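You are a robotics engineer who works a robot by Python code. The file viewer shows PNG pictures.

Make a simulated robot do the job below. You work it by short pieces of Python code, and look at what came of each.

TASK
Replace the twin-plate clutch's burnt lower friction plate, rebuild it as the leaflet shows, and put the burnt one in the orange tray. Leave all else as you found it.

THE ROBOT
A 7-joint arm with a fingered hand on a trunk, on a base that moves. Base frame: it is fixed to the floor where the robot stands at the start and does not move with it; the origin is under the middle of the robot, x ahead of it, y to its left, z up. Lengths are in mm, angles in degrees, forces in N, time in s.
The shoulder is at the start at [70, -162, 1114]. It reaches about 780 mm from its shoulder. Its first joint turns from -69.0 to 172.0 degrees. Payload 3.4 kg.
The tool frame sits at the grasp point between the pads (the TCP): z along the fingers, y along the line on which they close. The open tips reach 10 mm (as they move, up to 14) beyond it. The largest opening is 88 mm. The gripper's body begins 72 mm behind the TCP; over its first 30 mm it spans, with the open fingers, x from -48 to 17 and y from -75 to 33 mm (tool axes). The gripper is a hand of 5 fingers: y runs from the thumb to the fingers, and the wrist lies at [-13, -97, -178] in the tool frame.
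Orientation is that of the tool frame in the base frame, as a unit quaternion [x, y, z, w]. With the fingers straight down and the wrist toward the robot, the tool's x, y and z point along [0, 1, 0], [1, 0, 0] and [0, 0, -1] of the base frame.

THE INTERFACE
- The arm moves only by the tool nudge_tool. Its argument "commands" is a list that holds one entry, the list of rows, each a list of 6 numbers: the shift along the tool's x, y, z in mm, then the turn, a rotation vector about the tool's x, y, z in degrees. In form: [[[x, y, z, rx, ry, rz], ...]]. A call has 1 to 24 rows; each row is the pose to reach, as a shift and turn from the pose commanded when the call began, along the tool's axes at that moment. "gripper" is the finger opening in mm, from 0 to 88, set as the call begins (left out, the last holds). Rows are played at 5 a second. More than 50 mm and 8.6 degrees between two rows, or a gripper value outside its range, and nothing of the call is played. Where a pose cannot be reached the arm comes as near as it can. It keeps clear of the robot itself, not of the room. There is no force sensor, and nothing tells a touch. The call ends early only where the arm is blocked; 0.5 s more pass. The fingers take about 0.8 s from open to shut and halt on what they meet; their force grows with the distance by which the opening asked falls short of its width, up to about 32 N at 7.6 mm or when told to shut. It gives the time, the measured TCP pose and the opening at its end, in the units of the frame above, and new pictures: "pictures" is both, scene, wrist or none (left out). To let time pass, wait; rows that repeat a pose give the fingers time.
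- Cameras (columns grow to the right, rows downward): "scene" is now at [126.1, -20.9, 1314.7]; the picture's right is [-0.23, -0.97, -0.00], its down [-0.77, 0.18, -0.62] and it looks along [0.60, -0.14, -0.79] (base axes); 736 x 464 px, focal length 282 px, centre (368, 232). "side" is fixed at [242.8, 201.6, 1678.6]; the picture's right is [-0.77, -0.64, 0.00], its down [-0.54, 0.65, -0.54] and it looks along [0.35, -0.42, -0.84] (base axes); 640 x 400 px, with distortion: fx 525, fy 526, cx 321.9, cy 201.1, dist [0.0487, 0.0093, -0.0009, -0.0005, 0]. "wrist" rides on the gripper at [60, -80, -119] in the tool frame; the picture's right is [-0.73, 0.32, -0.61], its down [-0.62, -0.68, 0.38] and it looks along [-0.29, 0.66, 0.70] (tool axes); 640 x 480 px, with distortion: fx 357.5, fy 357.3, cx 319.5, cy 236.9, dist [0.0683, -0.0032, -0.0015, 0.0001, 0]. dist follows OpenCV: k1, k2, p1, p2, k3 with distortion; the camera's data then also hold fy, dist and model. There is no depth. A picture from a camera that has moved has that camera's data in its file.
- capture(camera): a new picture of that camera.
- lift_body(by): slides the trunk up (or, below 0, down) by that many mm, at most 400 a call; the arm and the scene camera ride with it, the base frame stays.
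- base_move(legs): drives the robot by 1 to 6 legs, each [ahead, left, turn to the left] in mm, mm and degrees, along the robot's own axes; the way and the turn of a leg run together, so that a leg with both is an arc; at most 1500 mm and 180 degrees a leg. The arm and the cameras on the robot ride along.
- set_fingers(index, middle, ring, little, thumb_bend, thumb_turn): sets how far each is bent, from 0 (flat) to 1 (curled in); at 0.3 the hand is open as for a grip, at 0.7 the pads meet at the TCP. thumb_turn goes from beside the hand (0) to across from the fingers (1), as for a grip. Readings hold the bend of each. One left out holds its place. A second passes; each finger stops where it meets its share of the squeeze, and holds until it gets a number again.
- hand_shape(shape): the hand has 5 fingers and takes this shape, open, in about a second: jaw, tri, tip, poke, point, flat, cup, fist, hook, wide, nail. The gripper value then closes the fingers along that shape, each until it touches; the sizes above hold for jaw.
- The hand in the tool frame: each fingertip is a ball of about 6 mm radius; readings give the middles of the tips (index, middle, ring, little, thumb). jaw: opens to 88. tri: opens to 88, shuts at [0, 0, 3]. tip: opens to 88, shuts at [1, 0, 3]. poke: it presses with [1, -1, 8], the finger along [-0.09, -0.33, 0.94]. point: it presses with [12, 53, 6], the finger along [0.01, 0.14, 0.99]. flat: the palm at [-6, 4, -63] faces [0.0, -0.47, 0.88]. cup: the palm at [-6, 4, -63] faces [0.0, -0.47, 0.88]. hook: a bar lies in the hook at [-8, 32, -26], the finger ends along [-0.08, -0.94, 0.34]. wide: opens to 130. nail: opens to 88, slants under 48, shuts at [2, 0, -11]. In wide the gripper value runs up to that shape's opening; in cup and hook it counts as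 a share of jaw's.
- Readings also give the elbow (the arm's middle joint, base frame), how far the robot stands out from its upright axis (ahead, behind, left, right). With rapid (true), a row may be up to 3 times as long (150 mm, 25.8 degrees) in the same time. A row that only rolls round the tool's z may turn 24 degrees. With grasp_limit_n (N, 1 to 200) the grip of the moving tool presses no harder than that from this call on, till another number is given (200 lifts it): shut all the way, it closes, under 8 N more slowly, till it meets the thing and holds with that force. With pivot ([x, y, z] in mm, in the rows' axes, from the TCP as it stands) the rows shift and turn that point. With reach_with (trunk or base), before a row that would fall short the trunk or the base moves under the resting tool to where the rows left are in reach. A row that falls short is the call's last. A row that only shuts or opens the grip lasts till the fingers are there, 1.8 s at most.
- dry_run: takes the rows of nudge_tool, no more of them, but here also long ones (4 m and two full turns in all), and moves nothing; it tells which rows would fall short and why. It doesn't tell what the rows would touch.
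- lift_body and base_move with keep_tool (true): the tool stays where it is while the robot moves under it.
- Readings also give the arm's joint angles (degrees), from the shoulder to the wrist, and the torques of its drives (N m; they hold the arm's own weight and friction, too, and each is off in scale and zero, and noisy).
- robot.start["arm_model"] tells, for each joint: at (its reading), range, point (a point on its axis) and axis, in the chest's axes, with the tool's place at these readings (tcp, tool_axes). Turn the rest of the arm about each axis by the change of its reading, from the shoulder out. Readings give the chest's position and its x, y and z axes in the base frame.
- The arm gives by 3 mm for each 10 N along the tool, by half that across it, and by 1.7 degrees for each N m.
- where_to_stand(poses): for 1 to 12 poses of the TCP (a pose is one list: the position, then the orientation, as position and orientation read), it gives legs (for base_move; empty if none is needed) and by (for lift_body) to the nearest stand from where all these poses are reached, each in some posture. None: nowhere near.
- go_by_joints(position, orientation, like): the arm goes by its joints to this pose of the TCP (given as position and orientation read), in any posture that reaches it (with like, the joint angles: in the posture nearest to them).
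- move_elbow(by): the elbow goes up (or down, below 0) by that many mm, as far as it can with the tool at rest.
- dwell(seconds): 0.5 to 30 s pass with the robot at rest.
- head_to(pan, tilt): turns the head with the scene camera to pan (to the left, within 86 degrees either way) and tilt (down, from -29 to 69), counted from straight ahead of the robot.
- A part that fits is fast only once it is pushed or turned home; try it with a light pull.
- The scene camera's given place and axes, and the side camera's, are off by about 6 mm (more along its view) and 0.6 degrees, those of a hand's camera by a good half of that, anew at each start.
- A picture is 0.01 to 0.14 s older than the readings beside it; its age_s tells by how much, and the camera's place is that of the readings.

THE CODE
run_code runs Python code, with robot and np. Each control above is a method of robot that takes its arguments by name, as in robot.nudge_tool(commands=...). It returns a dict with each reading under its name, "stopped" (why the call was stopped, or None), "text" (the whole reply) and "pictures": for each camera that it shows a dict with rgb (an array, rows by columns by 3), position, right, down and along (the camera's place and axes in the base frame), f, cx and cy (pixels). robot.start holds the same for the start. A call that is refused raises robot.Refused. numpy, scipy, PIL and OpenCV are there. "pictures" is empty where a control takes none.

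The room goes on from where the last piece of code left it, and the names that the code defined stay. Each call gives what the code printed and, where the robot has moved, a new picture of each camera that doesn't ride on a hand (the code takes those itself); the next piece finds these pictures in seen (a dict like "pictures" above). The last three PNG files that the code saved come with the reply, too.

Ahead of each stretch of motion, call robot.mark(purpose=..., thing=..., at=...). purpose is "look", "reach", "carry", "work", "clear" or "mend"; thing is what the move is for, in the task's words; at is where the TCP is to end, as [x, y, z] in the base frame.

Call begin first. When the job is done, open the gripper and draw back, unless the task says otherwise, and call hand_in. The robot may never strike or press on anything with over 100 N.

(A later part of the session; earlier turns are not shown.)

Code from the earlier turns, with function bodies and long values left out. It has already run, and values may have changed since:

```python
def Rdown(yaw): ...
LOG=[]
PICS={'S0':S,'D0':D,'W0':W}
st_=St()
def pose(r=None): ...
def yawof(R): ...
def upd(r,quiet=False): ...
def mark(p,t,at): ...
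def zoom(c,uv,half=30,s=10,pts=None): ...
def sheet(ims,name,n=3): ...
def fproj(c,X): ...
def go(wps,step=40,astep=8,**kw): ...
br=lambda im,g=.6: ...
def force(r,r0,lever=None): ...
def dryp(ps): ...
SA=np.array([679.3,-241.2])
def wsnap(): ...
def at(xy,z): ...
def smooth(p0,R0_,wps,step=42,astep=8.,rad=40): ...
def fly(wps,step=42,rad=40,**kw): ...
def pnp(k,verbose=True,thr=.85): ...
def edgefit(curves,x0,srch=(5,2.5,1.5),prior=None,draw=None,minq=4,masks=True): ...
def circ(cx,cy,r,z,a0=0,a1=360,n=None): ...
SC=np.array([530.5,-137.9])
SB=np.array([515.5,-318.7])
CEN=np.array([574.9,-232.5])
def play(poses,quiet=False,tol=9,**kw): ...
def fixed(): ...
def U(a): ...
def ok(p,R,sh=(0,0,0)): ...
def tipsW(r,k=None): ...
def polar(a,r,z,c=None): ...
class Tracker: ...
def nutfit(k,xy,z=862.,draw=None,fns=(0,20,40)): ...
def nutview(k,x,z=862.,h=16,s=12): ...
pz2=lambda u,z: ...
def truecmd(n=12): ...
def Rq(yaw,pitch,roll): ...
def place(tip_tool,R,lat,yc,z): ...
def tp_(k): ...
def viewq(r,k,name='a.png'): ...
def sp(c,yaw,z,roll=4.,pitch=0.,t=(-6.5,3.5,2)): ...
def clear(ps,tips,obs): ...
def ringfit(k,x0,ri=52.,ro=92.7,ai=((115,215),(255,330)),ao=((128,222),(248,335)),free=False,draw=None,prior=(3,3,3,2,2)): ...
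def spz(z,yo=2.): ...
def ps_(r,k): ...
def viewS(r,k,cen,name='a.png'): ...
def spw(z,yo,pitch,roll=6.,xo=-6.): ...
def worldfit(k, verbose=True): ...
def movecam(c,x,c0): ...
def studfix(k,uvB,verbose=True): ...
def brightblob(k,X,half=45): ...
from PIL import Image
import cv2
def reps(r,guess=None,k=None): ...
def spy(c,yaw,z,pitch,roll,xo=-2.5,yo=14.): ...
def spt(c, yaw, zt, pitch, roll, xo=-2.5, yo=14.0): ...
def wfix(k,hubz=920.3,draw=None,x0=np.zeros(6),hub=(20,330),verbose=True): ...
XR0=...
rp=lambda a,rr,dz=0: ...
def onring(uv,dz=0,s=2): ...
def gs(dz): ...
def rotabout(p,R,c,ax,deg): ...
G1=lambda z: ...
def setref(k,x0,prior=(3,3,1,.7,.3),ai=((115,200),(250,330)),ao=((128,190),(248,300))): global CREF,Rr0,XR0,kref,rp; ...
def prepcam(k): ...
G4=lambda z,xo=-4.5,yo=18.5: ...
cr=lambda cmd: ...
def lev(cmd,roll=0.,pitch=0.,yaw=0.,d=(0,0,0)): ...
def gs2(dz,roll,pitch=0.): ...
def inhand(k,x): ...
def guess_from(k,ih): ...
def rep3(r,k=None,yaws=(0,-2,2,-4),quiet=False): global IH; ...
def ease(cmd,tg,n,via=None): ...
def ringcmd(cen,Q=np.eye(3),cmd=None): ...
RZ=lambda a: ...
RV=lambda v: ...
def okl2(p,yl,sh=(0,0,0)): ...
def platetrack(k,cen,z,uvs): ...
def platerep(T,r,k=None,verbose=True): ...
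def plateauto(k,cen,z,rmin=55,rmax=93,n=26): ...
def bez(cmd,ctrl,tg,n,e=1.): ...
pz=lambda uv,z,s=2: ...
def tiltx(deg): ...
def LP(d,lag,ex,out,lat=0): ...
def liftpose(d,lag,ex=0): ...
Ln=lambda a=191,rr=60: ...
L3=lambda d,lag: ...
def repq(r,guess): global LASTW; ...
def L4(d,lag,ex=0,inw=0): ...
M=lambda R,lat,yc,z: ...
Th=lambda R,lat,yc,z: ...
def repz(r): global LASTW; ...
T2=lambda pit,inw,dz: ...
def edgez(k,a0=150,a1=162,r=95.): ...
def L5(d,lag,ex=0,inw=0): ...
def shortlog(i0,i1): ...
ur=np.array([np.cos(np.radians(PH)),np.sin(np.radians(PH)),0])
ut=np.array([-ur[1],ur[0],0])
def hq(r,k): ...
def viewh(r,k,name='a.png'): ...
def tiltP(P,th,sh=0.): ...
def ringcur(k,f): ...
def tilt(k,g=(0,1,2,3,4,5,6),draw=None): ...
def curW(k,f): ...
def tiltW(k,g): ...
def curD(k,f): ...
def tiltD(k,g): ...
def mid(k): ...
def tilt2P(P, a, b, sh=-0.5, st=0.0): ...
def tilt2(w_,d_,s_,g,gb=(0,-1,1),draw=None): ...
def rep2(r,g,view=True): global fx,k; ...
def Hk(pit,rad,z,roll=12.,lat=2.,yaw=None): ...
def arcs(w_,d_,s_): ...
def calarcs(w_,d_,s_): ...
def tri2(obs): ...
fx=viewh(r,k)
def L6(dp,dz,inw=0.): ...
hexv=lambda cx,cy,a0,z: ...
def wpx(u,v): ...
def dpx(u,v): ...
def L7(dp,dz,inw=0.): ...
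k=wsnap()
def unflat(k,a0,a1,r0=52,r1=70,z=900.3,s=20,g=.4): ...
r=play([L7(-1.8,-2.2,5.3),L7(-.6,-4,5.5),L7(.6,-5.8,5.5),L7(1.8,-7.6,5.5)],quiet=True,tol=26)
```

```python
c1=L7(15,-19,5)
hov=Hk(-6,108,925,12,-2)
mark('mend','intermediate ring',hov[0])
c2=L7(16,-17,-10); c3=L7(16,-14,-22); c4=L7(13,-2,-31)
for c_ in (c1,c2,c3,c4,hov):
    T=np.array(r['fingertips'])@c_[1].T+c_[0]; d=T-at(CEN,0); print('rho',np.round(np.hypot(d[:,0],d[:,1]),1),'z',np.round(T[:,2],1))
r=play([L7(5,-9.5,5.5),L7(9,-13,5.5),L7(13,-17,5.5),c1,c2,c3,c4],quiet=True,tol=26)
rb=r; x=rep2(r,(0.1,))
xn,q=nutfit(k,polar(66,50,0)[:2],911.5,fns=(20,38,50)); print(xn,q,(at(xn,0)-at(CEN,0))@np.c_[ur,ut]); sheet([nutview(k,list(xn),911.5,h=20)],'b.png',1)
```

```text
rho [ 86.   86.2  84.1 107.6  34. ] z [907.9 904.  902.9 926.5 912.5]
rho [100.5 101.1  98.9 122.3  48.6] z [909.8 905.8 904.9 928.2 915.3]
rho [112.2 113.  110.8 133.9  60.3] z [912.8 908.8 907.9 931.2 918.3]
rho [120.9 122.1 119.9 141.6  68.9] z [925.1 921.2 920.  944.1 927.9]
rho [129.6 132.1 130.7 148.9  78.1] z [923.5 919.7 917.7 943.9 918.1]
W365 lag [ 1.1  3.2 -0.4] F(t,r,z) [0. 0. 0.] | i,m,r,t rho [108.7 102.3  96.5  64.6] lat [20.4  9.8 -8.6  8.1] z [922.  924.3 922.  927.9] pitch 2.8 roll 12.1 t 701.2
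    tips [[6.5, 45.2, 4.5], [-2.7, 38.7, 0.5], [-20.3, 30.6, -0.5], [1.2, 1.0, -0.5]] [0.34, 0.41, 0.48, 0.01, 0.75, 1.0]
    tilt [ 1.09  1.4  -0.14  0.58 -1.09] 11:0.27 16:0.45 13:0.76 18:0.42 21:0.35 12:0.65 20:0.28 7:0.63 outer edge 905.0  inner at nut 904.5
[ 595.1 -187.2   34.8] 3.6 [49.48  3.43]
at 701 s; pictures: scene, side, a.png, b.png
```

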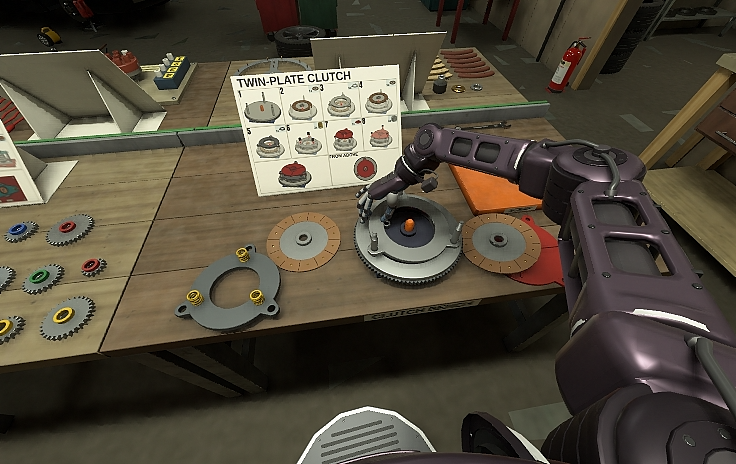

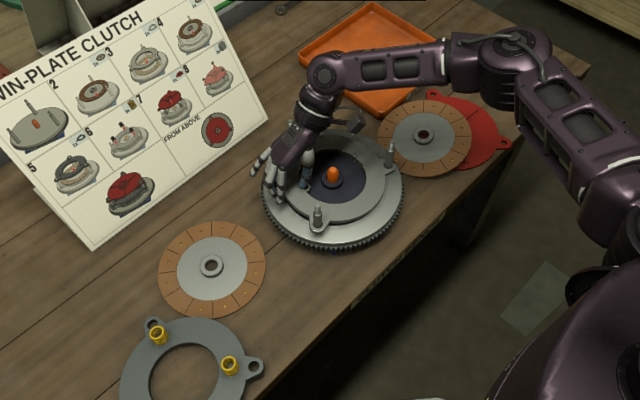

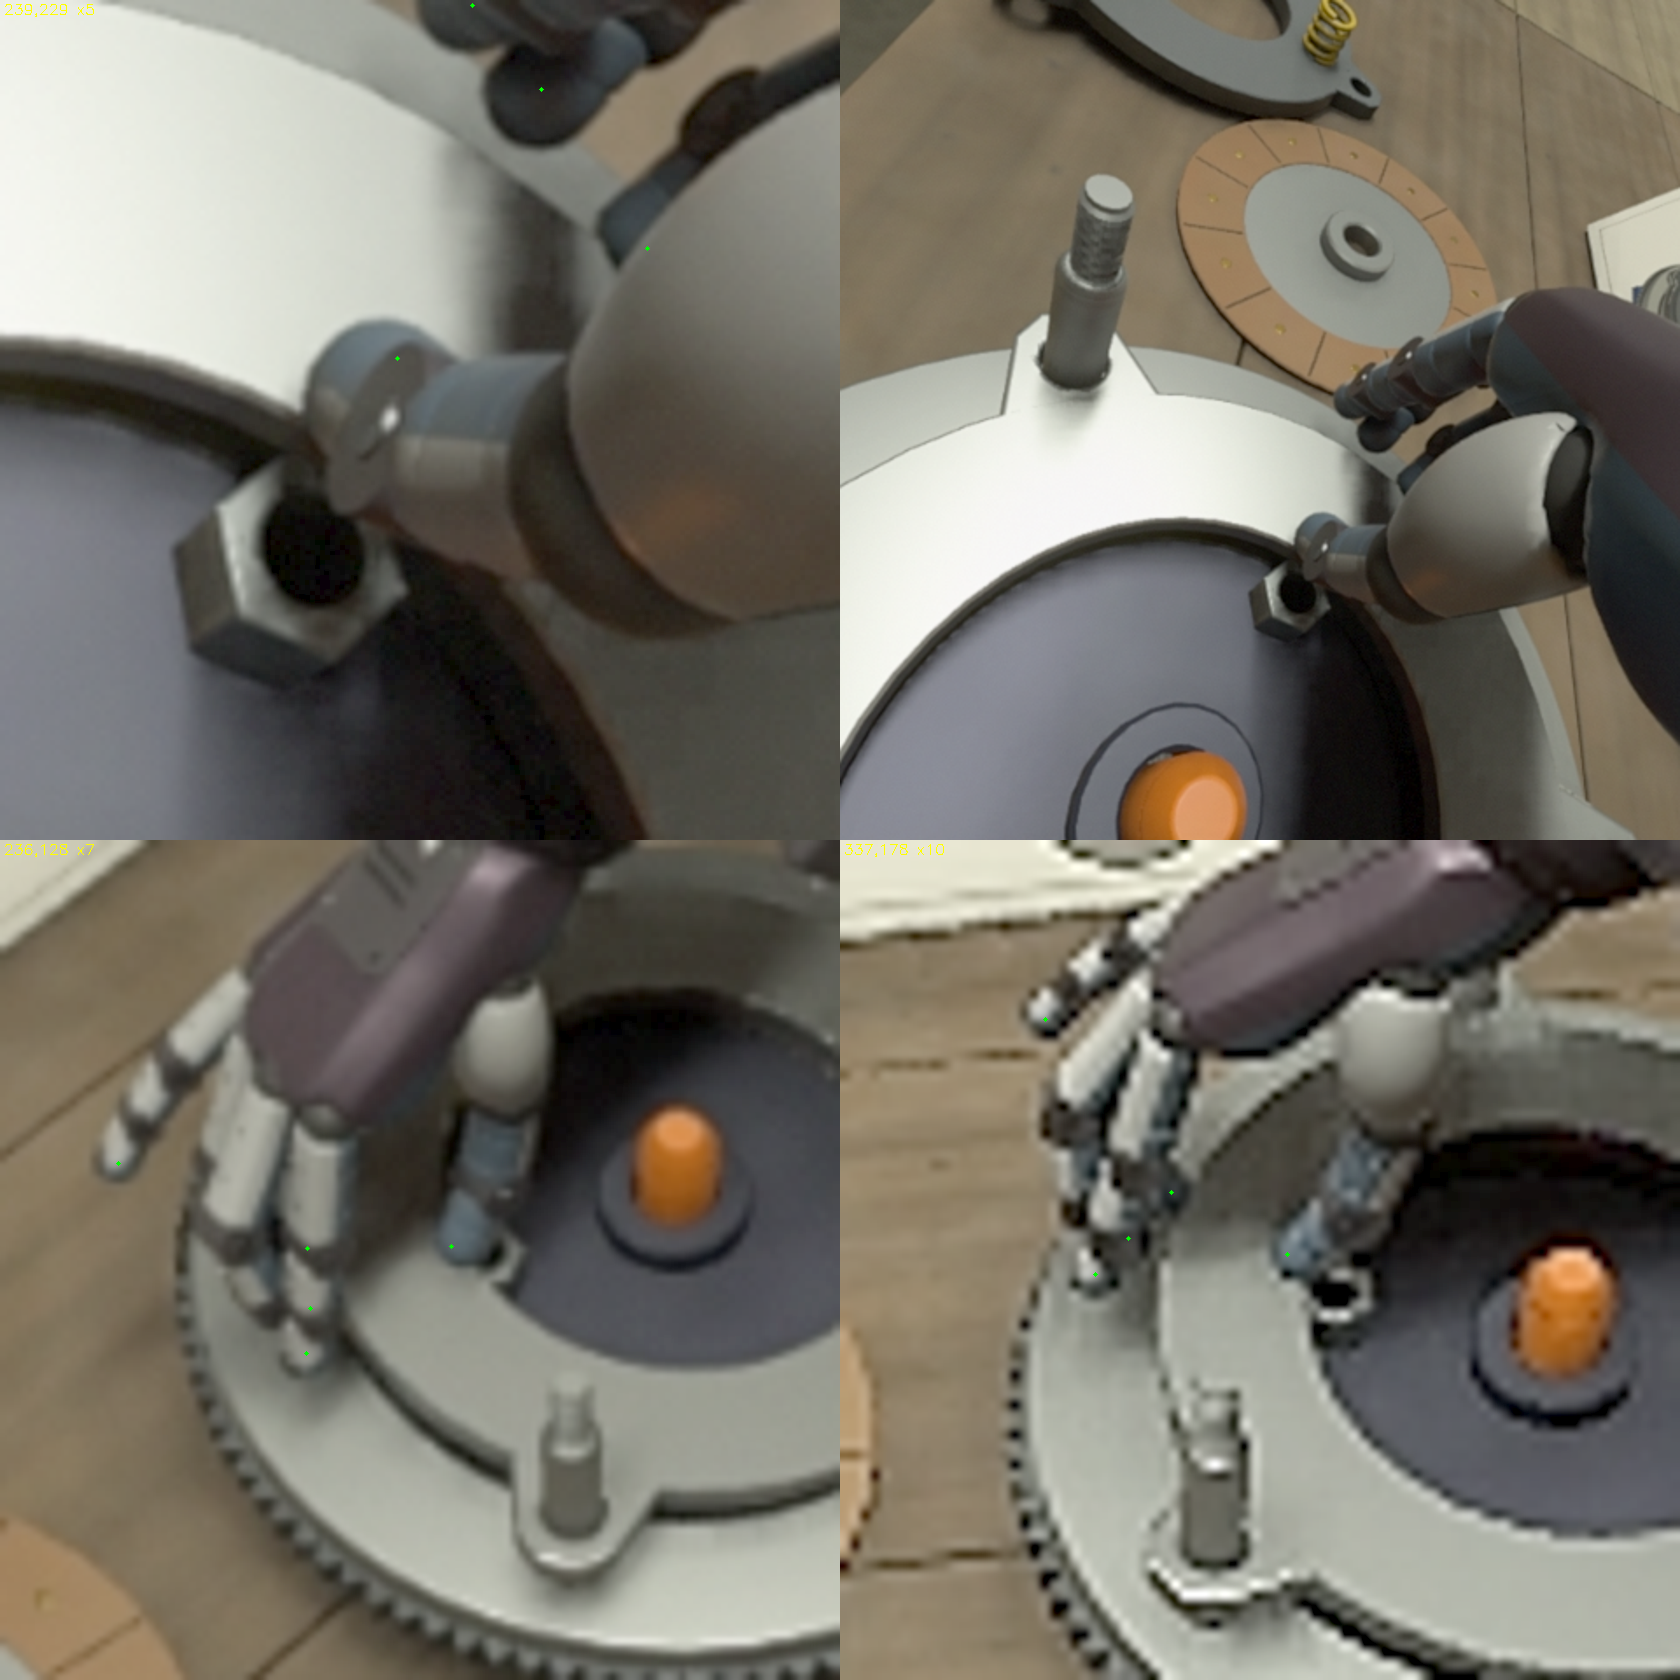

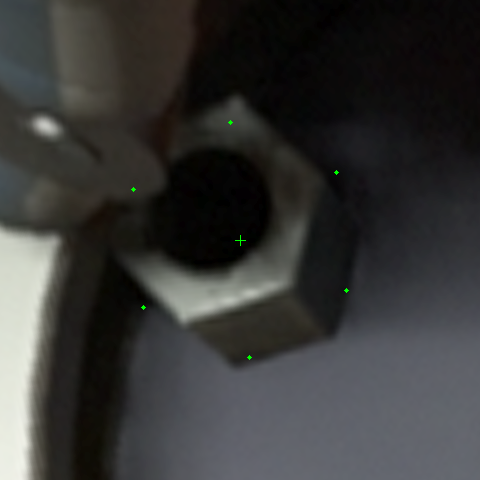

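```python
import inspect
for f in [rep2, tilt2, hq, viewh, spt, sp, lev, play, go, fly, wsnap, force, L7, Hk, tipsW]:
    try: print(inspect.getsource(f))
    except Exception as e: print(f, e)
print(k, fx)
```

```text
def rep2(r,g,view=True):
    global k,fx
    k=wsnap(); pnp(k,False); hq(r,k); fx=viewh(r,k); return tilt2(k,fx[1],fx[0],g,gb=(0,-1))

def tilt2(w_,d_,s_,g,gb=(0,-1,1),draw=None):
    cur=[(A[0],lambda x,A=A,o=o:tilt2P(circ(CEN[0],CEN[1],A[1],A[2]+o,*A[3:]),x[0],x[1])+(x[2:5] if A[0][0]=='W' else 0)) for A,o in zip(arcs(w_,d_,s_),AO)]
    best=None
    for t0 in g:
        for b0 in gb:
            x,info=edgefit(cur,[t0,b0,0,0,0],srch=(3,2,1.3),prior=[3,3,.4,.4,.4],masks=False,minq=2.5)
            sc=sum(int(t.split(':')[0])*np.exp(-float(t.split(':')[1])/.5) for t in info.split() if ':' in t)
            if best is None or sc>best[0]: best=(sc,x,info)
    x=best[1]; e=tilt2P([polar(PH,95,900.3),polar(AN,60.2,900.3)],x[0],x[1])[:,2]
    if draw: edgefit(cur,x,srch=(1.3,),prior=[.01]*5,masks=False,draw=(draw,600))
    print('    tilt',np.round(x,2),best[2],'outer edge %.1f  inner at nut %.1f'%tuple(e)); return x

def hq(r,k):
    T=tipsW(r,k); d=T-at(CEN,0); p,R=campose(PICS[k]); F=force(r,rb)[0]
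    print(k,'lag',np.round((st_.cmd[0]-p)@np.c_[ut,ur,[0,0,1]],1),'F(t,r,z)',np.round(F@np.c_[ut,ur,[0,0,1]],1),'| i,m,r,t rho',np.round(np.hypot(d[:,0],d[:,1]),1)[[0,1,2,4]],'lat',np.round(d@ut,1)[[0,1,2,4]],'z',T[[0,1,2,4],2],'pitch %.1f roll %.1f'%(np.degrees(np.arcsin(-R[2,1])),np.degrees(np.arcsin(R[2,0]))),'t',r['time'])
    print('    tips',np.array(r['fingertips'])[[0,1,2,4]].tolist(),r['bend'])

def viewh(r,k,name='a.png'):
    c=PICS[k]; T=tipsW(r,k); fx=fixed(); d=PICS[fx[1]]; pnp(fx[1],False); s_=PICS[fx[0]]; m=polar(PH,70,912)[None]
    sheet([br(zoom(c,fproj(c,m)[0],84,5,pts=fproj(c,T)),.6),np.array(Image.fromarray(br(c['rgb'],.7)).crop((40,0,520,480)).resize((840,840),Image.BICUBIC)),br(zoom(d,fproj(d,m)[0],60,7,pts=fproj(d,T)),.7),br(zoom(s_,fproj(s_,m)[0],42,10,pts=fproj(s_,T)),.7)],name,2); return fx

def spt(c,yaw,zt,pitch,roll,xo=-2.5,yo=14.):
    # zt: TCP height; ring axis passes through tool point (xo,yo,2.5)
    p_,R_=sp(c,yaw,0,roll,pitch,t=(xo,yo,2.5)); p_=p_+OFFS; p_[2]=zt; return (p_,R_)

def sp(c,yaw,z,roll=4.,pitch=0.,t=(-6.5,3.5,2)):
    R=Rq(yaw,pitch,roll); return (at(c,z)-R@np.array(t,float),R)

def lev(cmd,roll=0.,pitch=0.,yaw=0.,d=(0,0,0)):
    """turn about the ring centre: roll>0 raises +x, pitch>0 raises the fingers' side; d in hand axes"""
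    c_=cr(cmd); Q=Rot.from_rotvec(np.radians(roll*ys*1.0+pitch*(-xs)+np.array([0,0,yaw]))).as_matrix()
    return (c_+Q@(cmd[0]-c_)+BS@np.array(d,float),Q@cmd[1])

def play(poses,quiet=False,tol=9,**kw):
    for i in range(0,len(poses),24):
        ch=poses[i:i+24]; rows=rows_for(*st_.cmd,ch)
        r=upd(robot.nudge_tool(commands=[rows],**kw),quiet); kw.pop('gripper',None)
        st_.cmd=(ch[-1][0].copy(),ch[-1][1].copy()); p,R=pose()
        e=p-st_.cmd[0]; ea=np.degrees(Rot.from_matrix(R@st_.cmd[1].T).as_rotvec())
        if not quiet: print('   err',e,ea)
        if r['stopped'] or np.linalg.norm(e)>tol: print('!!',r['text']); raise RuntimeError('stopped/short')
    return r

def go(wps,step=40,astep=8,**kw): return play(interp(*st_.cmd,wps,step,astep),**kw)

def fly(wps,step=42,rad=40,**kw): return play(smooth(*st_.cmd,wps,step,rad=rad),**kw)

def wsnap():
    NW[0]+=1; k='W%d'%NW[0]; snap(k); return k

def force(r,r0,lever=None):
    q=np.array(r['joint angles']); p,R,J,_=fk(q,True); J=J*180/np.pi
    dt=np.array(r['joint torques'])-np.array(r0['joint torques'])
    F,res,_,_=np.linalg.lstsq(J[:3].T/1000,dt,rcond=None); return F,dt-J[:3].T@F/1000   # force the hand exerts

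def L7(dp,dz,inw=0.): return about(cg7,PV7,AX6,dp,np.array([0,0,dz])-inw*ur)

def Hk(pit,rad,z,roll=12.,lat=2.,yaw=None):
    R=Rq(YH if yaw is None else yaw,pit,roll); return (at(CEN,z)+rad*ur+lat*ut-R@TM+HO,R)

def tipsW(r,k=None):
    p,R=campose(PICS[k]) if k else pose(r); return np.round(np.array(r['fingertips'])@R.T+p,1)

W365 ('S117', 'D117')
at 701 s; pictures: none, as the robot has not moved
```

```python
print(st_.r['time'], st_.r['position'], st_.r['fingertips'])
k=wsnap(); pnp(k,False); fx=viewh(st_.r,k,'a.png')
for g in [(0.1,),(1,),(2,),(2.5,),(3.,),(3.5,),(4.2,)]:
    x=tilt2(k,fx[1],fx[0],g,gb=(0,-1,1))
c=PICS[k]
m=np.array([[597,-185,908.]])
sheet([br(zoom(c,fproj(c,m)[0],50,9),.6),br(zoom(PICS[fx[1]],fproj(PICS[fx[1]],m)[0],25,18),.7),br(zoom(PICS[fx[0]],fproj(PICS[fx[0]],m)[0],20,22),.7), np.array(Image.fromarray(br(c['rgb'],.7)).resize((1200,900),Image.BICUBIC))[:,150:1050]],'b.png',2)
```

```text
701.2 [598.7, -171.3, 928.0] [[6.5, 45.2, 4.5], [-2.7, 38.7, 0.5], [-20.3, 30.6, -0.5], [-45.5, 63.7, -30.8], [1.2, 1.0, -0.5]]
    tilt [ 1.2   1.37 -0.14  0.47 -1.09] 11:0.32 15:0.15 13:0.70 18:0.42 21:0.38 12:0.63 20:0.23 6:0.57 outer edge 905.2  inner at nut 904.6
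    tilt [ 1.23  1.37 -0.15  0.5  -1.18] 11:0.29 16:0.18 14:0.70 18:0.43 21:0.38 12:0.62 20:0.24 6:0.59 outer edge 905.3  inner at nut 904.7
    tilt [ 1.25  1.36 -0.15  0.45 -1.14] 11:0.32 15:0.16 14:0.69 18:0.43 21:0.38 12:0.62 20:0.24 6:0.59 outer edge 905.3  inner at nut 904.7
    tilt [ 3.12 -0.08  0.49  0.66  0.59] 11:0.06 16:0.18 14:0.14 17:0.56 17:0.29 12:0.18 20:0.25 4:0.42 outer edge 910.5  inner at nut 908.6
    tilt [ 3.12 -0.07  0.49  0.65  0.6 ] 11:0.05 16:0.18 14:0.13 17:0.56 17:0.29 12:0.18 20:0.25 4:0.42 outer edge 910.5  inner at nut 908.6
    tilt [ 3.12 -0.08  0.49  0.65  0.59] 11:0.07 16:0.17 14:0.14 17:0.56 17:0.29 12:0.18 20:0.25 4:0.42 outer edge 910.5  inner at nut 908.6
    tilt [ 3.12 -0.07  0.49  0.66  0.6 ] 11:0.05 16:0.18 14:0.14 17:0.56 17:0.29 12:0.18 20:0.25 4:0.42 outer edge 910.5  inner at nut 908.6
Traceback (most recent call last):
  File "code382", line 7, in <module>
    sheet([br(zoom(c,fproj(c,m)[0],50,9),.6),br(zoom(PICS[fx[1]],fproj(PICS[fx[1]],m)[0],25,18),.7),br(zoom(PICS[fx[0]],fproj(PICS[fx[0]],m)[0],20,22),.7), np.array(Image.fromarray(br(c['rgb'],.7)).resize((1200,900),Image.BICUBIC))[:,150:1050]],'b.png',2)
    ~~~~~^^^^^^^^^^^^^^^^^^^^^^^^^^^^^^^^^^^^^^^^^^^^^^^^^^^^^^^^^^^^^^^^^^^^^^^^^^^^^^^^^^^^^^^^^^^^^^^^^^^^^^^^^^^^^^^^^^^^^^^^^^^^^^^^^^^^^^^^^^^^^^^^^^^^^^^^^^^^^^^^^^^^^^^^^^^^^^^^^^^^^^^^^^^^^^^^^^^^^^^^^^^^^^^^^^^^^^^^^^^^^^^^^^^^^^^^^^^^^^^^^^^^^^
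  File "code11", line 18, in sheet
    Image.fromarray(np.vstack([np.hstack(ims[i:i+n]) for i in range(0,len(ims),n)])).save(name)
                               ~~~~~~~~~^^^^^^^^^^^^
ValueError: all the input array dimensions except for the concatenation axis must match exactly, but along dimension 0, the array at index 0 has size 880 and the array at index 1 has size 900
at 701 s; pictures: a.png
```

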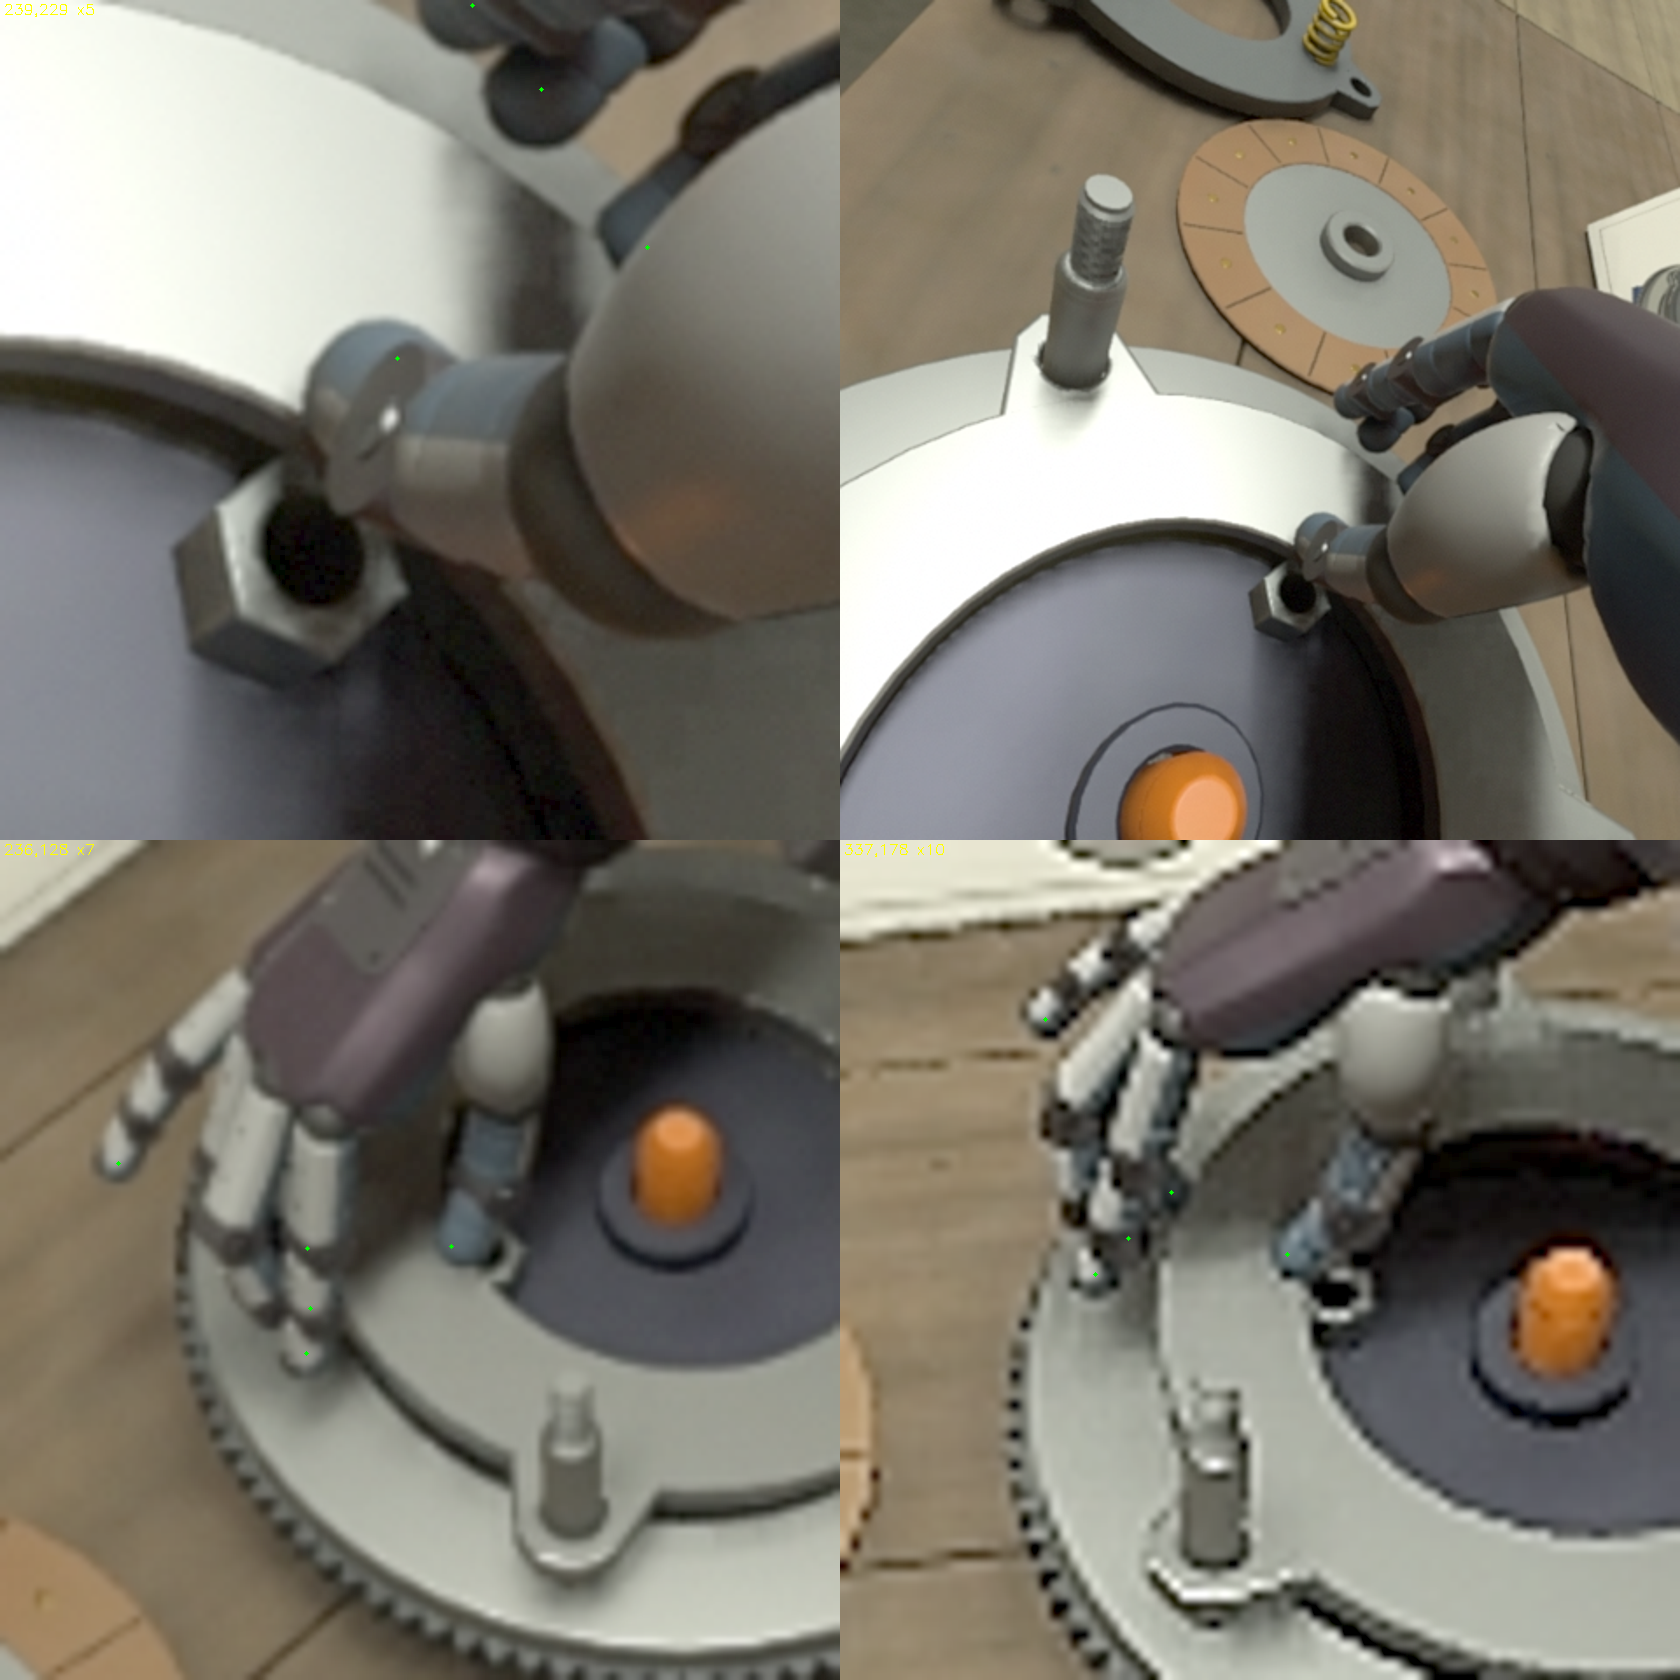

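```python
import linecache
hits=[]
for n in range(1,383):
    L=''.join(linecache.getlines('code%d'%n))
    if 'spt(' in L or 'lev(' in L or 'PRGRIP' in L: hits.append(n)
print(hits)
print(tipsW(st_.r,k))
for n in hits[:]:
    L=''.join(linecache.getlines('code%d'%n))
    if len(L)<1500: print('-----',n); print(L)
```

```text
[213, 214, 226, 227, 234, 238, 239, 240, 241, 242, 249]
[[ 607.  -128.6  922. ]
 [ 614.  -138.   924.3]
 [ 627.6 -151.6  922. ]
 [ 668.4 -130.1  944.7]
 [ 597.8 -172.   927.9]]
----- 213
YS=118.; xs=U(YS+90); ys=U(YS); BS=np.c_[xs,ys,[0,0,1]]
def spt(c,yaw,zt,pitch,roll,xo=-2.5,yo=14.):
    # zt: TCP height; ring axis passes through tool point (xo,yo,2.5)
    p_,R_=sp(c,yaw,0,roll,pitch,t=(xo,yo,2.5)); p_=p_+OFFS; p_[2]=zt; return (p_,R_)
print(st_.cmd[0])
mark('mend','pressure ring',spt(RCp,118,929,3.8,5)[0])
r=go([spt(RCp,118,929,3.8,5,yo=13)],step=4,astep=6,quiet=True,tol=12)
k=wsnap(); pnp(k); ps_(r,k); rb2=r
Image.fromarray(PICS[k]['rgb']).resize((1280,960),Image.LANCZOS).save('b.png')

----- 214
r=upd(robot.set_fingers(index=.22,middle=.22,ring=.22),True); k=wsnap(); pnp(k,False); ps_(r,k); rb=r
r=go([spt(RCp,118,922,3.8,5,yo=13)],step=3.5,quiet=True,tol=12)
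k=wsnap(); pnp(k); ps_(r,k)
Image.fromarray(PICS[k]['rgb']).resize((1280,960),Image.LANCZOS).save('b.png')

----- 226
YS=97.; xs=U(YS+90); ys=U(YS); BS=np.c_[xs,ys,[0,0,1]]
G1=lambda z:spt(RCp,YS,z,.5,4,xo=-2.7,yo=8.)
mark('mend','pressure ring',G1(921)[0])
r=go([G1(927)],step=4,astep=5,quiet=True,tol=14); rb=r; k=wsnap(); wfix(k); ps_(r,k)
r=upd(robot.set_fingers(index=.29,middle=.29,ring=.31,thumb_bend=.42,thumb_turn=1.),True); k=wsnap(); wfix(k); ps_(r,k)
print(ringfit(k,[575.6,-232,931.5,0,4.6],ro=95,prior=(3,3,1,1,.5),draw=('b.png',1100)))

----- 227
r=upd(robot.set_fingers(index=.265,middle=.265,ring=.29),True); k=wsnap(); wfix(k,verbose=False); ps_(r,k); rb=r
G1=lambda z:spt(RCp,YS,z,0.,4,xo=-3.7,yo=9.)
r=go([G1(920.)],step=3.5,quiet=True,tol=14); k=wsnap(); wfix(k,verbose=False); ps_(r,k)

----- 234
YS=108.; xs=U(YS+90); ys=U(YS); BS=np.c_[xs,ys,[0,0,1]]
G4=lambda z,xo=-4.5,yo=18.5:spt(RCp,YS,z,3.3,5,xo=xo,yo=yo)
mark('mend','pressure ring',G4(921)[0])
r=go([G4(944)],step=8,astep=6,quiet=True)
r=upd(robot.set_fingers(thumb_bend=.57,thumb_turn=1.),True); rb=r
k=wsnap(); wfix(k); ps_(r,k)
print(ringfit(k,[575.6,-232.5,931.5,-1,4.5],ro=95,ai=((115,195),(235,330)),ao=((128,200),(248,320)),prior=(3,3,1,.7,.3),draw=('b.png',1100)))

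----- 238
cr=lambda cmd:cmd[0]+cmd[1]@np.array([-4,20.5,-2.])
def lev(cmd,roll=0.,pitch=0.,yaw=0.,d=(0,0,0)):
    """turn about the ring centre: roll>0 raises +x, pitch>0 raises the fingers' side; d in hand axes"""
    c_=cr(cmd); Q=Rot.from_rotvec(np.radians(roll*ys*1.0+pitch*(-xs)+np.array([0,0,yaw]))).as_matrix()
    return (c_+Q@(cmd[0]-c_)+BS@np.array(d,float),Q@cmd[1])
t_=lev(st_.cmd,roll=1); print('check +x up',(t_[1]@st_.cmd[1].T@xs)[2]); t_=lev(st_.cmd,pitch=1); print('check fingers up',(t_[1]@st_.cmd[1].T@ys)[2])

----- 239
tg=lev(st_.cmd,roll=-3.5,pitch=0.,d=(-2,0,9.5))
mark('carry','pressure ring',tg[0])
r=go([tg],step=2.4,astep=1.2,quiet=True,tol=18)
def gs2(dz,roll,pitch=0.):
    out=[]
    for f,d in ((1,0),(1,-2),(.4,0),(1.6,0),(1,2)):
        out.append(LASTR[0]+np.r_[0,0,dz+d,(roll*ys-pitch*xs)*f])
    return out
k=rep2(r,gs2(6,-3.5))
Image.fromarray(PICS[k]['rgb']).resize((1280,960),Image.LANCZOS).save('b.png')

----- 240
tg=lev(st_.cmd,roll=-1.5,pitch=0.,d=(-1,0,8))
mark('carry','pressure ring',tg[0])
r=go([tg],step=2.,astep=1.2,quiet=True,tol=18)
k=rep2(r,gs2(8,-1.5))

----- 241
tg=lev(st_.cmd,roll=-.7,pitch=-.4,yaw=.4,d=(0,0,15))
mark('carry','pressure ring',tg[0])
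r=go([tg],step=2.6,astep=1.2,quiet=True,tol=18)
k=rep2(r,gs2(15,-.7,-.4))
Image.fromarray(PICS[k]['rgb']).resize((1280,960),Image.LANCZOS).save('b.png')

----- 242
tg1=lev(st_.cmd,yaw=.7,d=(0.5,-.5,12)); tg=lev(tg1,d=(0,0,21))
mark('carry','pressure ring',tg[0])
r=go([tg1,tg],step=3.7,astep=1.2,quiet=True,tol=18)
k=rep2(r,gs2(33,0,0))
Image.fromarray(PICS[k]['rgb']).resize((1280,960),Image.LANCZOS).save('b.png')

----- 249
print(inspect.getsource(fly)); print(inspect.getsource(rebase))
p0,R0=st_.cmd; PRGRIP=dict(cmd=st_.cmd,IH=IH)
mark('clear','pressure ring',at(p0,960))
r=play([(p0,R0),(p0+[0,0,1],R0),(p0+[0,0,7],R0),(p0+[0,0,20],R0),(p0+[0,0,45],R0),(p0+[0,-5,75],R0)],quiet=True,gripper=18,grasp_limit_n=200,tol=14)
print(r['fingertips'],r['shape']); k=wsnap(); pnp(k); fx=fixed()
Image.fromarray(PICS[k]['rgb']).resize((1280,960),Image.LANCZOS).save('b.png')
at 701 s; pictures: none, as the robot has not moved
```

```python
for i,L in enumerate(LOG):
    ft=np.array(L['fingertips'])
    if ft[1,1]>55 and ft[3,1]>55 and L['time']<560 and abs(yawof(pose(L)[1])-108)<8:
        print(i,round(L['time'],1),L['position'],ft[[0,1,2,4]].tolist(),L['bend'])
print(XR0)
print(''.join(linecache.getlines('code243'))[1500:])
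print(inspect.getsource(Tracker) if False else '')
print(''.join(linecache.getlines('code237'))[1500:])
```

```text
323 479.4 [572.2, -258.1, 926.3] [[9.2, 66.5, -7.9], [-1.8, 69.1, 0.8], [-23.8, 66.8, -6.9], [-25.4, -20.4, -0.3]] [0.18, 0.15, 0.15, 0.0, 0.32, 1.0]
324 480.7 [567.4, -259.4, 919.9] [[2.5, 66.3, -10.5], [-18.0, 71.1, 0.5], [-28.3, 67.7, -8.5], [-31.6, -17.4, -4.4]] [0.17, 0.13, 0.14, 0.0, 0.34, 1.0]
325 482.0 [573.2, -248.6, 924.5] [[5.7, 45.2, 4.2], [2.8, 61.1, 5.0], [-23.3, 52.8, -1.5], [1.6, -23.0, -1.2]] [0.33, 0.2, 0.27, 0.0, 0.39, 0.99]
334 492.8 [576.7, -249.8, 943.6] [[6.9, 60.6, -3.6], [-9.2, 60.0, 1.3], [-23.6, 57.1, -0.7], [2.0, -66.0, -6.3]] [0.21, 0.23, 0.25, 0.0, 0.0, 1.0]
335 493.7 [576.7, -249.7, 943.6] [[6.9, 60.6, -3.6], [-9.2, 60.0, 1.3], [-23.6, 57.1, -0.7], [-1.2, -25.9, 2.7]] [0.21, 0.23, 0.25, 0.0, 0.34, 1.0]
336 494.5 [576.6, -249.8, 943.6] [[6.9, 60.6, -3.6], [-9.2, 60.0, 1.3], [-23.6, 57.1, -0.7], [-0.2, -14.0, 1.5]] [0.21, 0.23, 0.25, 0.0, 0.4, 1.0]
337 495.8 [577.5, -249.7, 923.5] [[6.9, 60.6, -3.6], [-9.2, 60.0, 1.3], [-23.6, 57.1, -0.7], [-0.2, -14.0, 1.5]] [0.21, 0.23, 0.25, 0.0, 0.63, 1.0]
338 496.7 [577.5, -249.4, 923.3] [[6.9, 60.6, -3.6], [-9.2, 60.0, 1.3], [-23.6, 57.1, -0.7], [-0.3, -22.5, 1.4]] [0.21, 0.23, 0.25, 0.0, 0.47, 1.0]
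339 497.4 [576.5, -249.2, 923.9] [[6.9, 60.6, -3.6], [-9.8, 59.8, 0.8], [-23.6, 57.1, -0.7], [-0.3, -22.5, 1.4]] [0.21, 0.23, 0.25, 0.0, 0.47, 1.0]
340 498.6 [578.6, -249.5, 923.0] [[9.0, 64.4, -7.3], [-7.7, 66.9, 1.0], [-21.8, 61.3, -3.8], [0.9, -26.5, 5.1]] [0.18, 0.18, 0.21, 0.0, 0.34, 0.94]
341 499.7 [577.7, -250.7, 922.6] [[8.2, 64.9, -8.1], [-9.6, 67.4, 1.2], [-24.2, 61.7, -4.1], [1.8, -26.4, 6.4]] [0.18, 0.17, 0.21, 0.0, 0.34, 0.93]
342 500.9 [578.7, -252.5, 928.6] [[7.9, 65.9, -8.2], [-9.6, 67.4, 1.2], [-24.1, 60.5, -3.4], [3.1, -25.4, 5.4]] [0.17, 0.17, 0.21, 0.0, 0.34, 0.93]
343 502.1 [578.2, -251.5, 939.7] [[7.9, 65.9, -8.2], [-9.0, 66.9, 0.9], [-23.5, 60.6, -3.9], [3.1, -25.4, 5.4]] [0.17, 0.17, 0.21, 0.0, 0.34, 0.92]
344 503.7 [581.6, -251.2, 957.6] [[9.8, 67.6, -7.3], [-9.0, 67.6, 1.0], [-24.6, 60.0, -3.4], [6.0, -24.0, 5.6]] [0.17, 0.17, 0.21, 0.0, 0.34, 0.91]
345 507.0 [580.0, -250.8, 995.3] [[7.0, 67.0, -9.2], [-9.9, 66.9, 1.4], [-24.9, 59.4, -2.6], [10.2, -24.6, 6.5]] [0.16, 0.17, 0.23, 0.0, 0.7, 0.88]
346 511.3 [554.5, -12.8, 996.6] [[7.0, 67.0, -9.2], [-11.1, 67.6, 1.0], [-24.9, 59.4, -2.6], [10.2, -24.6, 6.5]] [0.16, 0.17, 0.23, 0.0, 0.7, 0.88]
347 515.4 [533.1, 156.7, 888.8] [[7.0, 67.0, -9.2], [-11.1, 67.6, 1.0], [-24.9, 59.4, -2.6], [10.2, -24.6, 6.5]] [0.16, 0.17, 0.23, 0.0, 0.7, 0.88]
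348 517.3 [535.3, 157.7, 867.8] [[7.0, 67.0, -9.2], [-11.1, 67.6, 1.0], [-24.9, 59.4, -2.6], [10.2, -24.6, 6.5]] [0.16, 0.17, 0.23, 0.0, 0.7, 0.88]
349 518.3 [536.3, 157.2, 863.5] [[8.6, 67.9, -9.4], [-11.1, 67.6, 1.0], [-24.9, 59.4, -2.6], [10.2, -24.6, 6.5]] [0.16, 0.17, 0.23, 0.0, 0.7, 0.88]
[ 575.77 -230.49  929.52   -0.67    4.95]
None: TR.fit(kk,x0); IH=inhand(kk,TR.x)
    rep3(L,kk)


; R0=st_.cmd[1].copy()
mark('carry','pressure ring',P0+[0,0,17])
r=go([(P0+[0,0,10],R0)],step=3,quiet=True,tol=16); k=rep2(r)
at 701 s; pictures: none, as the robot has not moved
```

```python
YS=-22.; xs=U(YS+90); ys=U(YS); BS=np.c_[xs,ys,[0,0,1]]
RCp=at(CEN,0)[:2]-.5*ur[:2]
G5=lambda z,xo=-4.5,yo=7.,pit=0.,rol=2.:spt(RCp,YS,z,pit,rol,xo=xo,yo=yo)
p0,R0=st_.cmd
wps=[(p0+[0,0,24],R0,12),G5(944)]
ps=smooth(*st_.cmd,wps,30)
print(len(ps),dryp(ps+[G5(905),G5(1000)]))
for p,R in ps:
    T=np.array(st_.r['fingertips'])@R.T+p
    print(np.round(p,0),round(yawof(R)),'min stud dist',np.round(min(np.linalg.norm(T[:,:2]-np.array(s)[:2],axis=1).min() for s in (SA,SB,SC))),'thumb',np.round(T[4]-at(CEN,0)))
```

```text
14 every row is in reach
fingertips at the last pose, as now bent (base frame): [[614.0, -235.0, 996.0], [604.0, -243.0, 999.0], [591.0, -255.0, 1000.0], [610.0, -293.0, 1029.0], [571.0, -225.0, 1001.0]]
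[ 599. -170.  939.] 70 min stud dist 74.0 thumb [ 23.  64. 940.]
[ 599. -170.  951.] 70 min stud dist 74.0 thumb [ 23.  64. 952.]
[ 597. -175.  950.] 62 min stud dist 74.0 thumb [ 21.  59. 951.]
[ 594. -179.  950.] 55 min stud dist 75.0 thumb [ 19.  55. 950.]
[ 592. -184.  949.] 47 min stud dist 71.0 thumb [ 17.  50. 950.]
[ 589. -188.  949.] 39 min stud dist 56.0 thumb [ 14.  46. 949.]
[ 587. -193.  948.] 32 min stud dist 42.0 thumb [ 12.  41. 949.]
[ 584. -197.  947.] 24 min stud dist 30.0 thumb [ 10.  36. 948.]
[ 582. -202.  947.] 16 min stud dist 24.0 thumb [  8.  32. 947.]
[ 579. -207.  946.] 9 min stud dist 29.0 thumb [  5.  27. 947.]
[ 577. -211.  946.] 1 min stud dist 40.0 thumb [  3.  22. 946.]
[ 574. -216.  945.] -7 min stud dist 55.0 thumb [  1.  18. 946.]
[ 572. -220.  945.] -14 min stud dist 64.0 thumb [ -2.  13. 945.]
[ 570. -225.  944.] -22 min stud dist 66.0 thumb [ -4.   8. 945.]
at 701 s; pictures: scene, side
```

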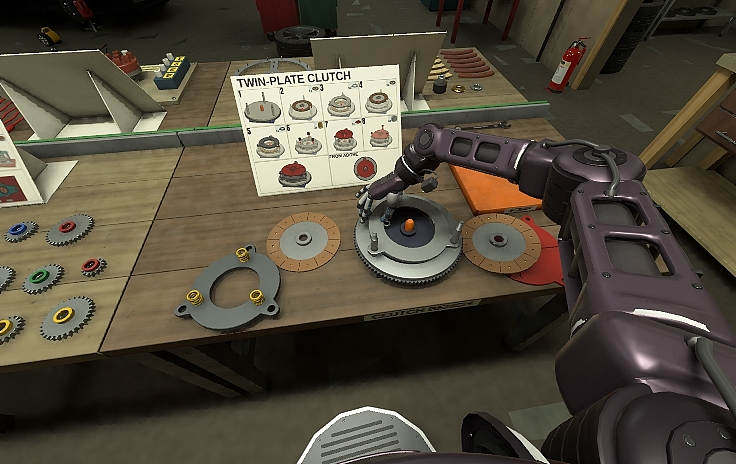

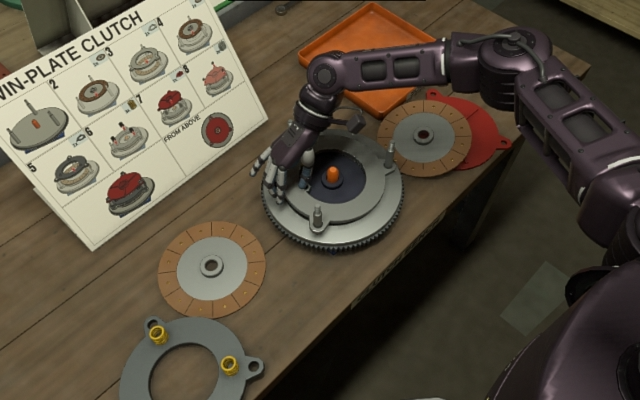

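```python
g=G5(946); mid=(g[0]*.8+(p0+[0,0,24])*.2,Rq(24,1.5,7))
ps=smooth(*st_.cmd,[(p0+[0,0,24],R0,12),mid,g],30)
mark('reach','intermediate ring',G5(906)[0])
r=play(ps,quiet=True)
r=upd(robot.set_fingers(index=.245,middle=.25,ring=.28,thumb_bend=.39,thumb_turn=1.),True); rb=r
k=wsnap(); pnp(k); ps_(r,k); fx=fixed()
Image.fromarray(br(PICS[k]['rgb'],.8)).resize((1280,960),Image.LANCZOS).save('b.png')
```

```text
W367 n 34 med 0.23 sg [0.4  0.45 0.51] tcp [ 569.47 -225.39  946.56] -cmd [-0.06 -0.46  0.56] rot [0.28 0.22 0.22]
W367 lag [-0.6  0.6 -0.6] F [0. 0. 0.] | i,m,r,t x [ 10.1  -4.2 -18.9   5. ] y [ 45.6  49.4  45.3 -48.7] z [946.7 943.4 945.8 944.5] t 705.6
    tips [[4.8, 53.3, -0.2], [-9.5, 57.0, 2.5], [-24.1, 52.8, -0.4], [0.0, -41.0, 2.3]] [0.26, 0.25, 0.28, 0.01, 0.36, 0.98]
at 706 s; pictures: scene, side, b.png
```

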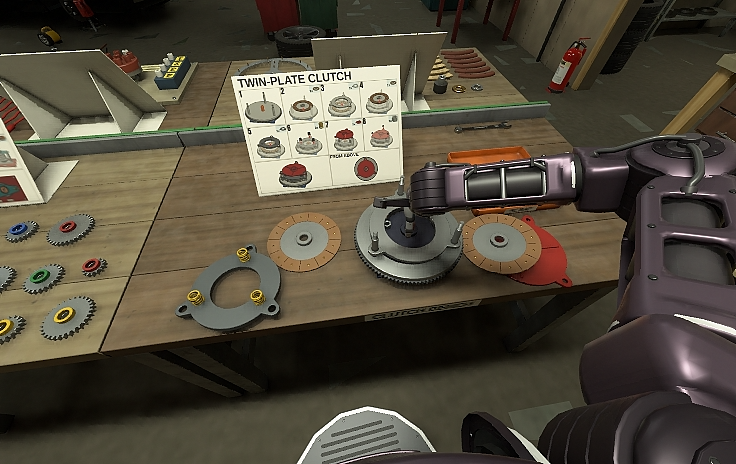

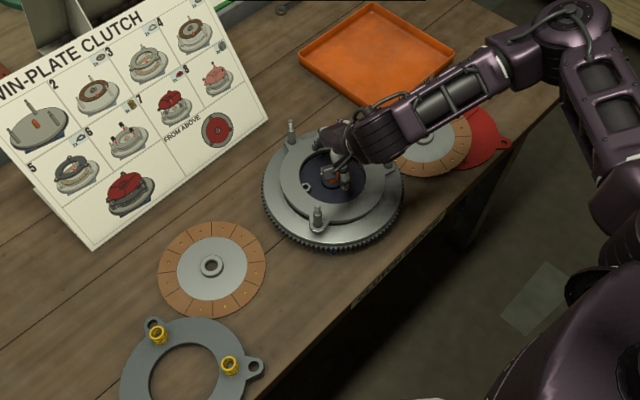

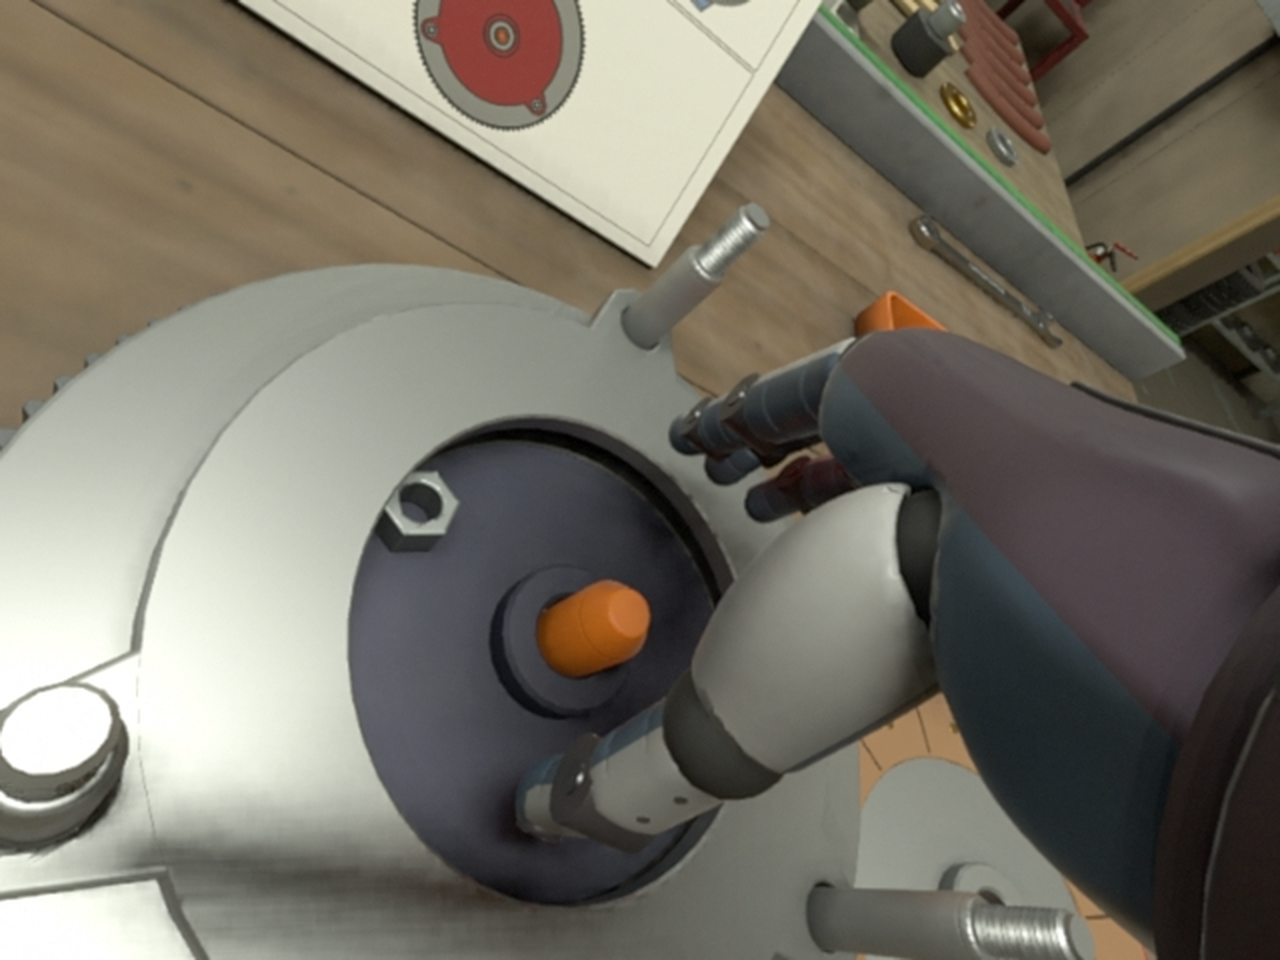

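```python
def irP(x,P):
    """x: centre of top face (3), tilt rotvec about x,y (deg), yaw (deg, 0 = as on the studs)"""
    return np.asarray(P,float)@(RV([x[3],x[4],0])@RZ(x[5])).T+x[:3]
def irc(r,dz,a0,a1,n=None): return circ(0,0,r,dz,a0,a1,n or max(6,int((a1-a0)/2.5)))
EAZ=(-4.8,115.2,235.2)
cur=[(k,lambda x:irP(x,irc(60.2,0,-30,225))),(k,lambda x:irP(x,irc(95,0,8,102))),(k,lambda x:irP(x,irc(95,0,128,142))),
     (fx[1],lambda x:irP(x,irc(60.2,0,40,200))),(fx[1],lambda x:irP(x,irc(95,0,10,100))),(fx[1],lambda x:irP(x,irc(95,0,130,220)))]
pnp(fx[1],False)
for t in (0,1.5,3.1,4):
    x0=np.r_[CEN[0],CEN[1],908.3+92*np.radians(t),(-t*ut)[:2],0]
    x,info=edgefit(cur,x0,srch=(4,2,1.3),prior=[2,2,3,2,2,.1],masks=False,minq=2.5,draw=('b.png',850) if t==3.1 else None); print(t,np.round(x,2),info)
c=PICS[k]; m=np.array([[597,-185,908.]]); m2=polar(-10,60,905)[None]
sheet([br(zoom(c,fproj(c,m)[0],40,10),.7),br(zoom(c,fproj(c,m2)[0],50,8),.5)],'a.png',2)
```

```text
0 [ 574.49 -233.09  910.      3.91    1.33   -0.  ] 79:0.21 9:0.51 3:0.19 58:0.40 26:0.50 29:0.36
1.5 [ 574.46 -232.7   913.55    2.75   -2.35    0.  ] 100:0.16 18:0.35 1:0.18 62:0.48 32:0.43 28:0.80
3.1 [ 574.46 -232.69  913.57    2.77   -2.32    0.  ] 99:0.16 18:0.32 0 63:0.47 31:0.44 28:0.79
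4 [ 574.46 -232.69  913.56    2.77   -2.33    0.  ] 100:0.16 18:0.31 0 62:0.47 32:0.44 28:0.79
at 706 s; pictures: b.png, a.png
```

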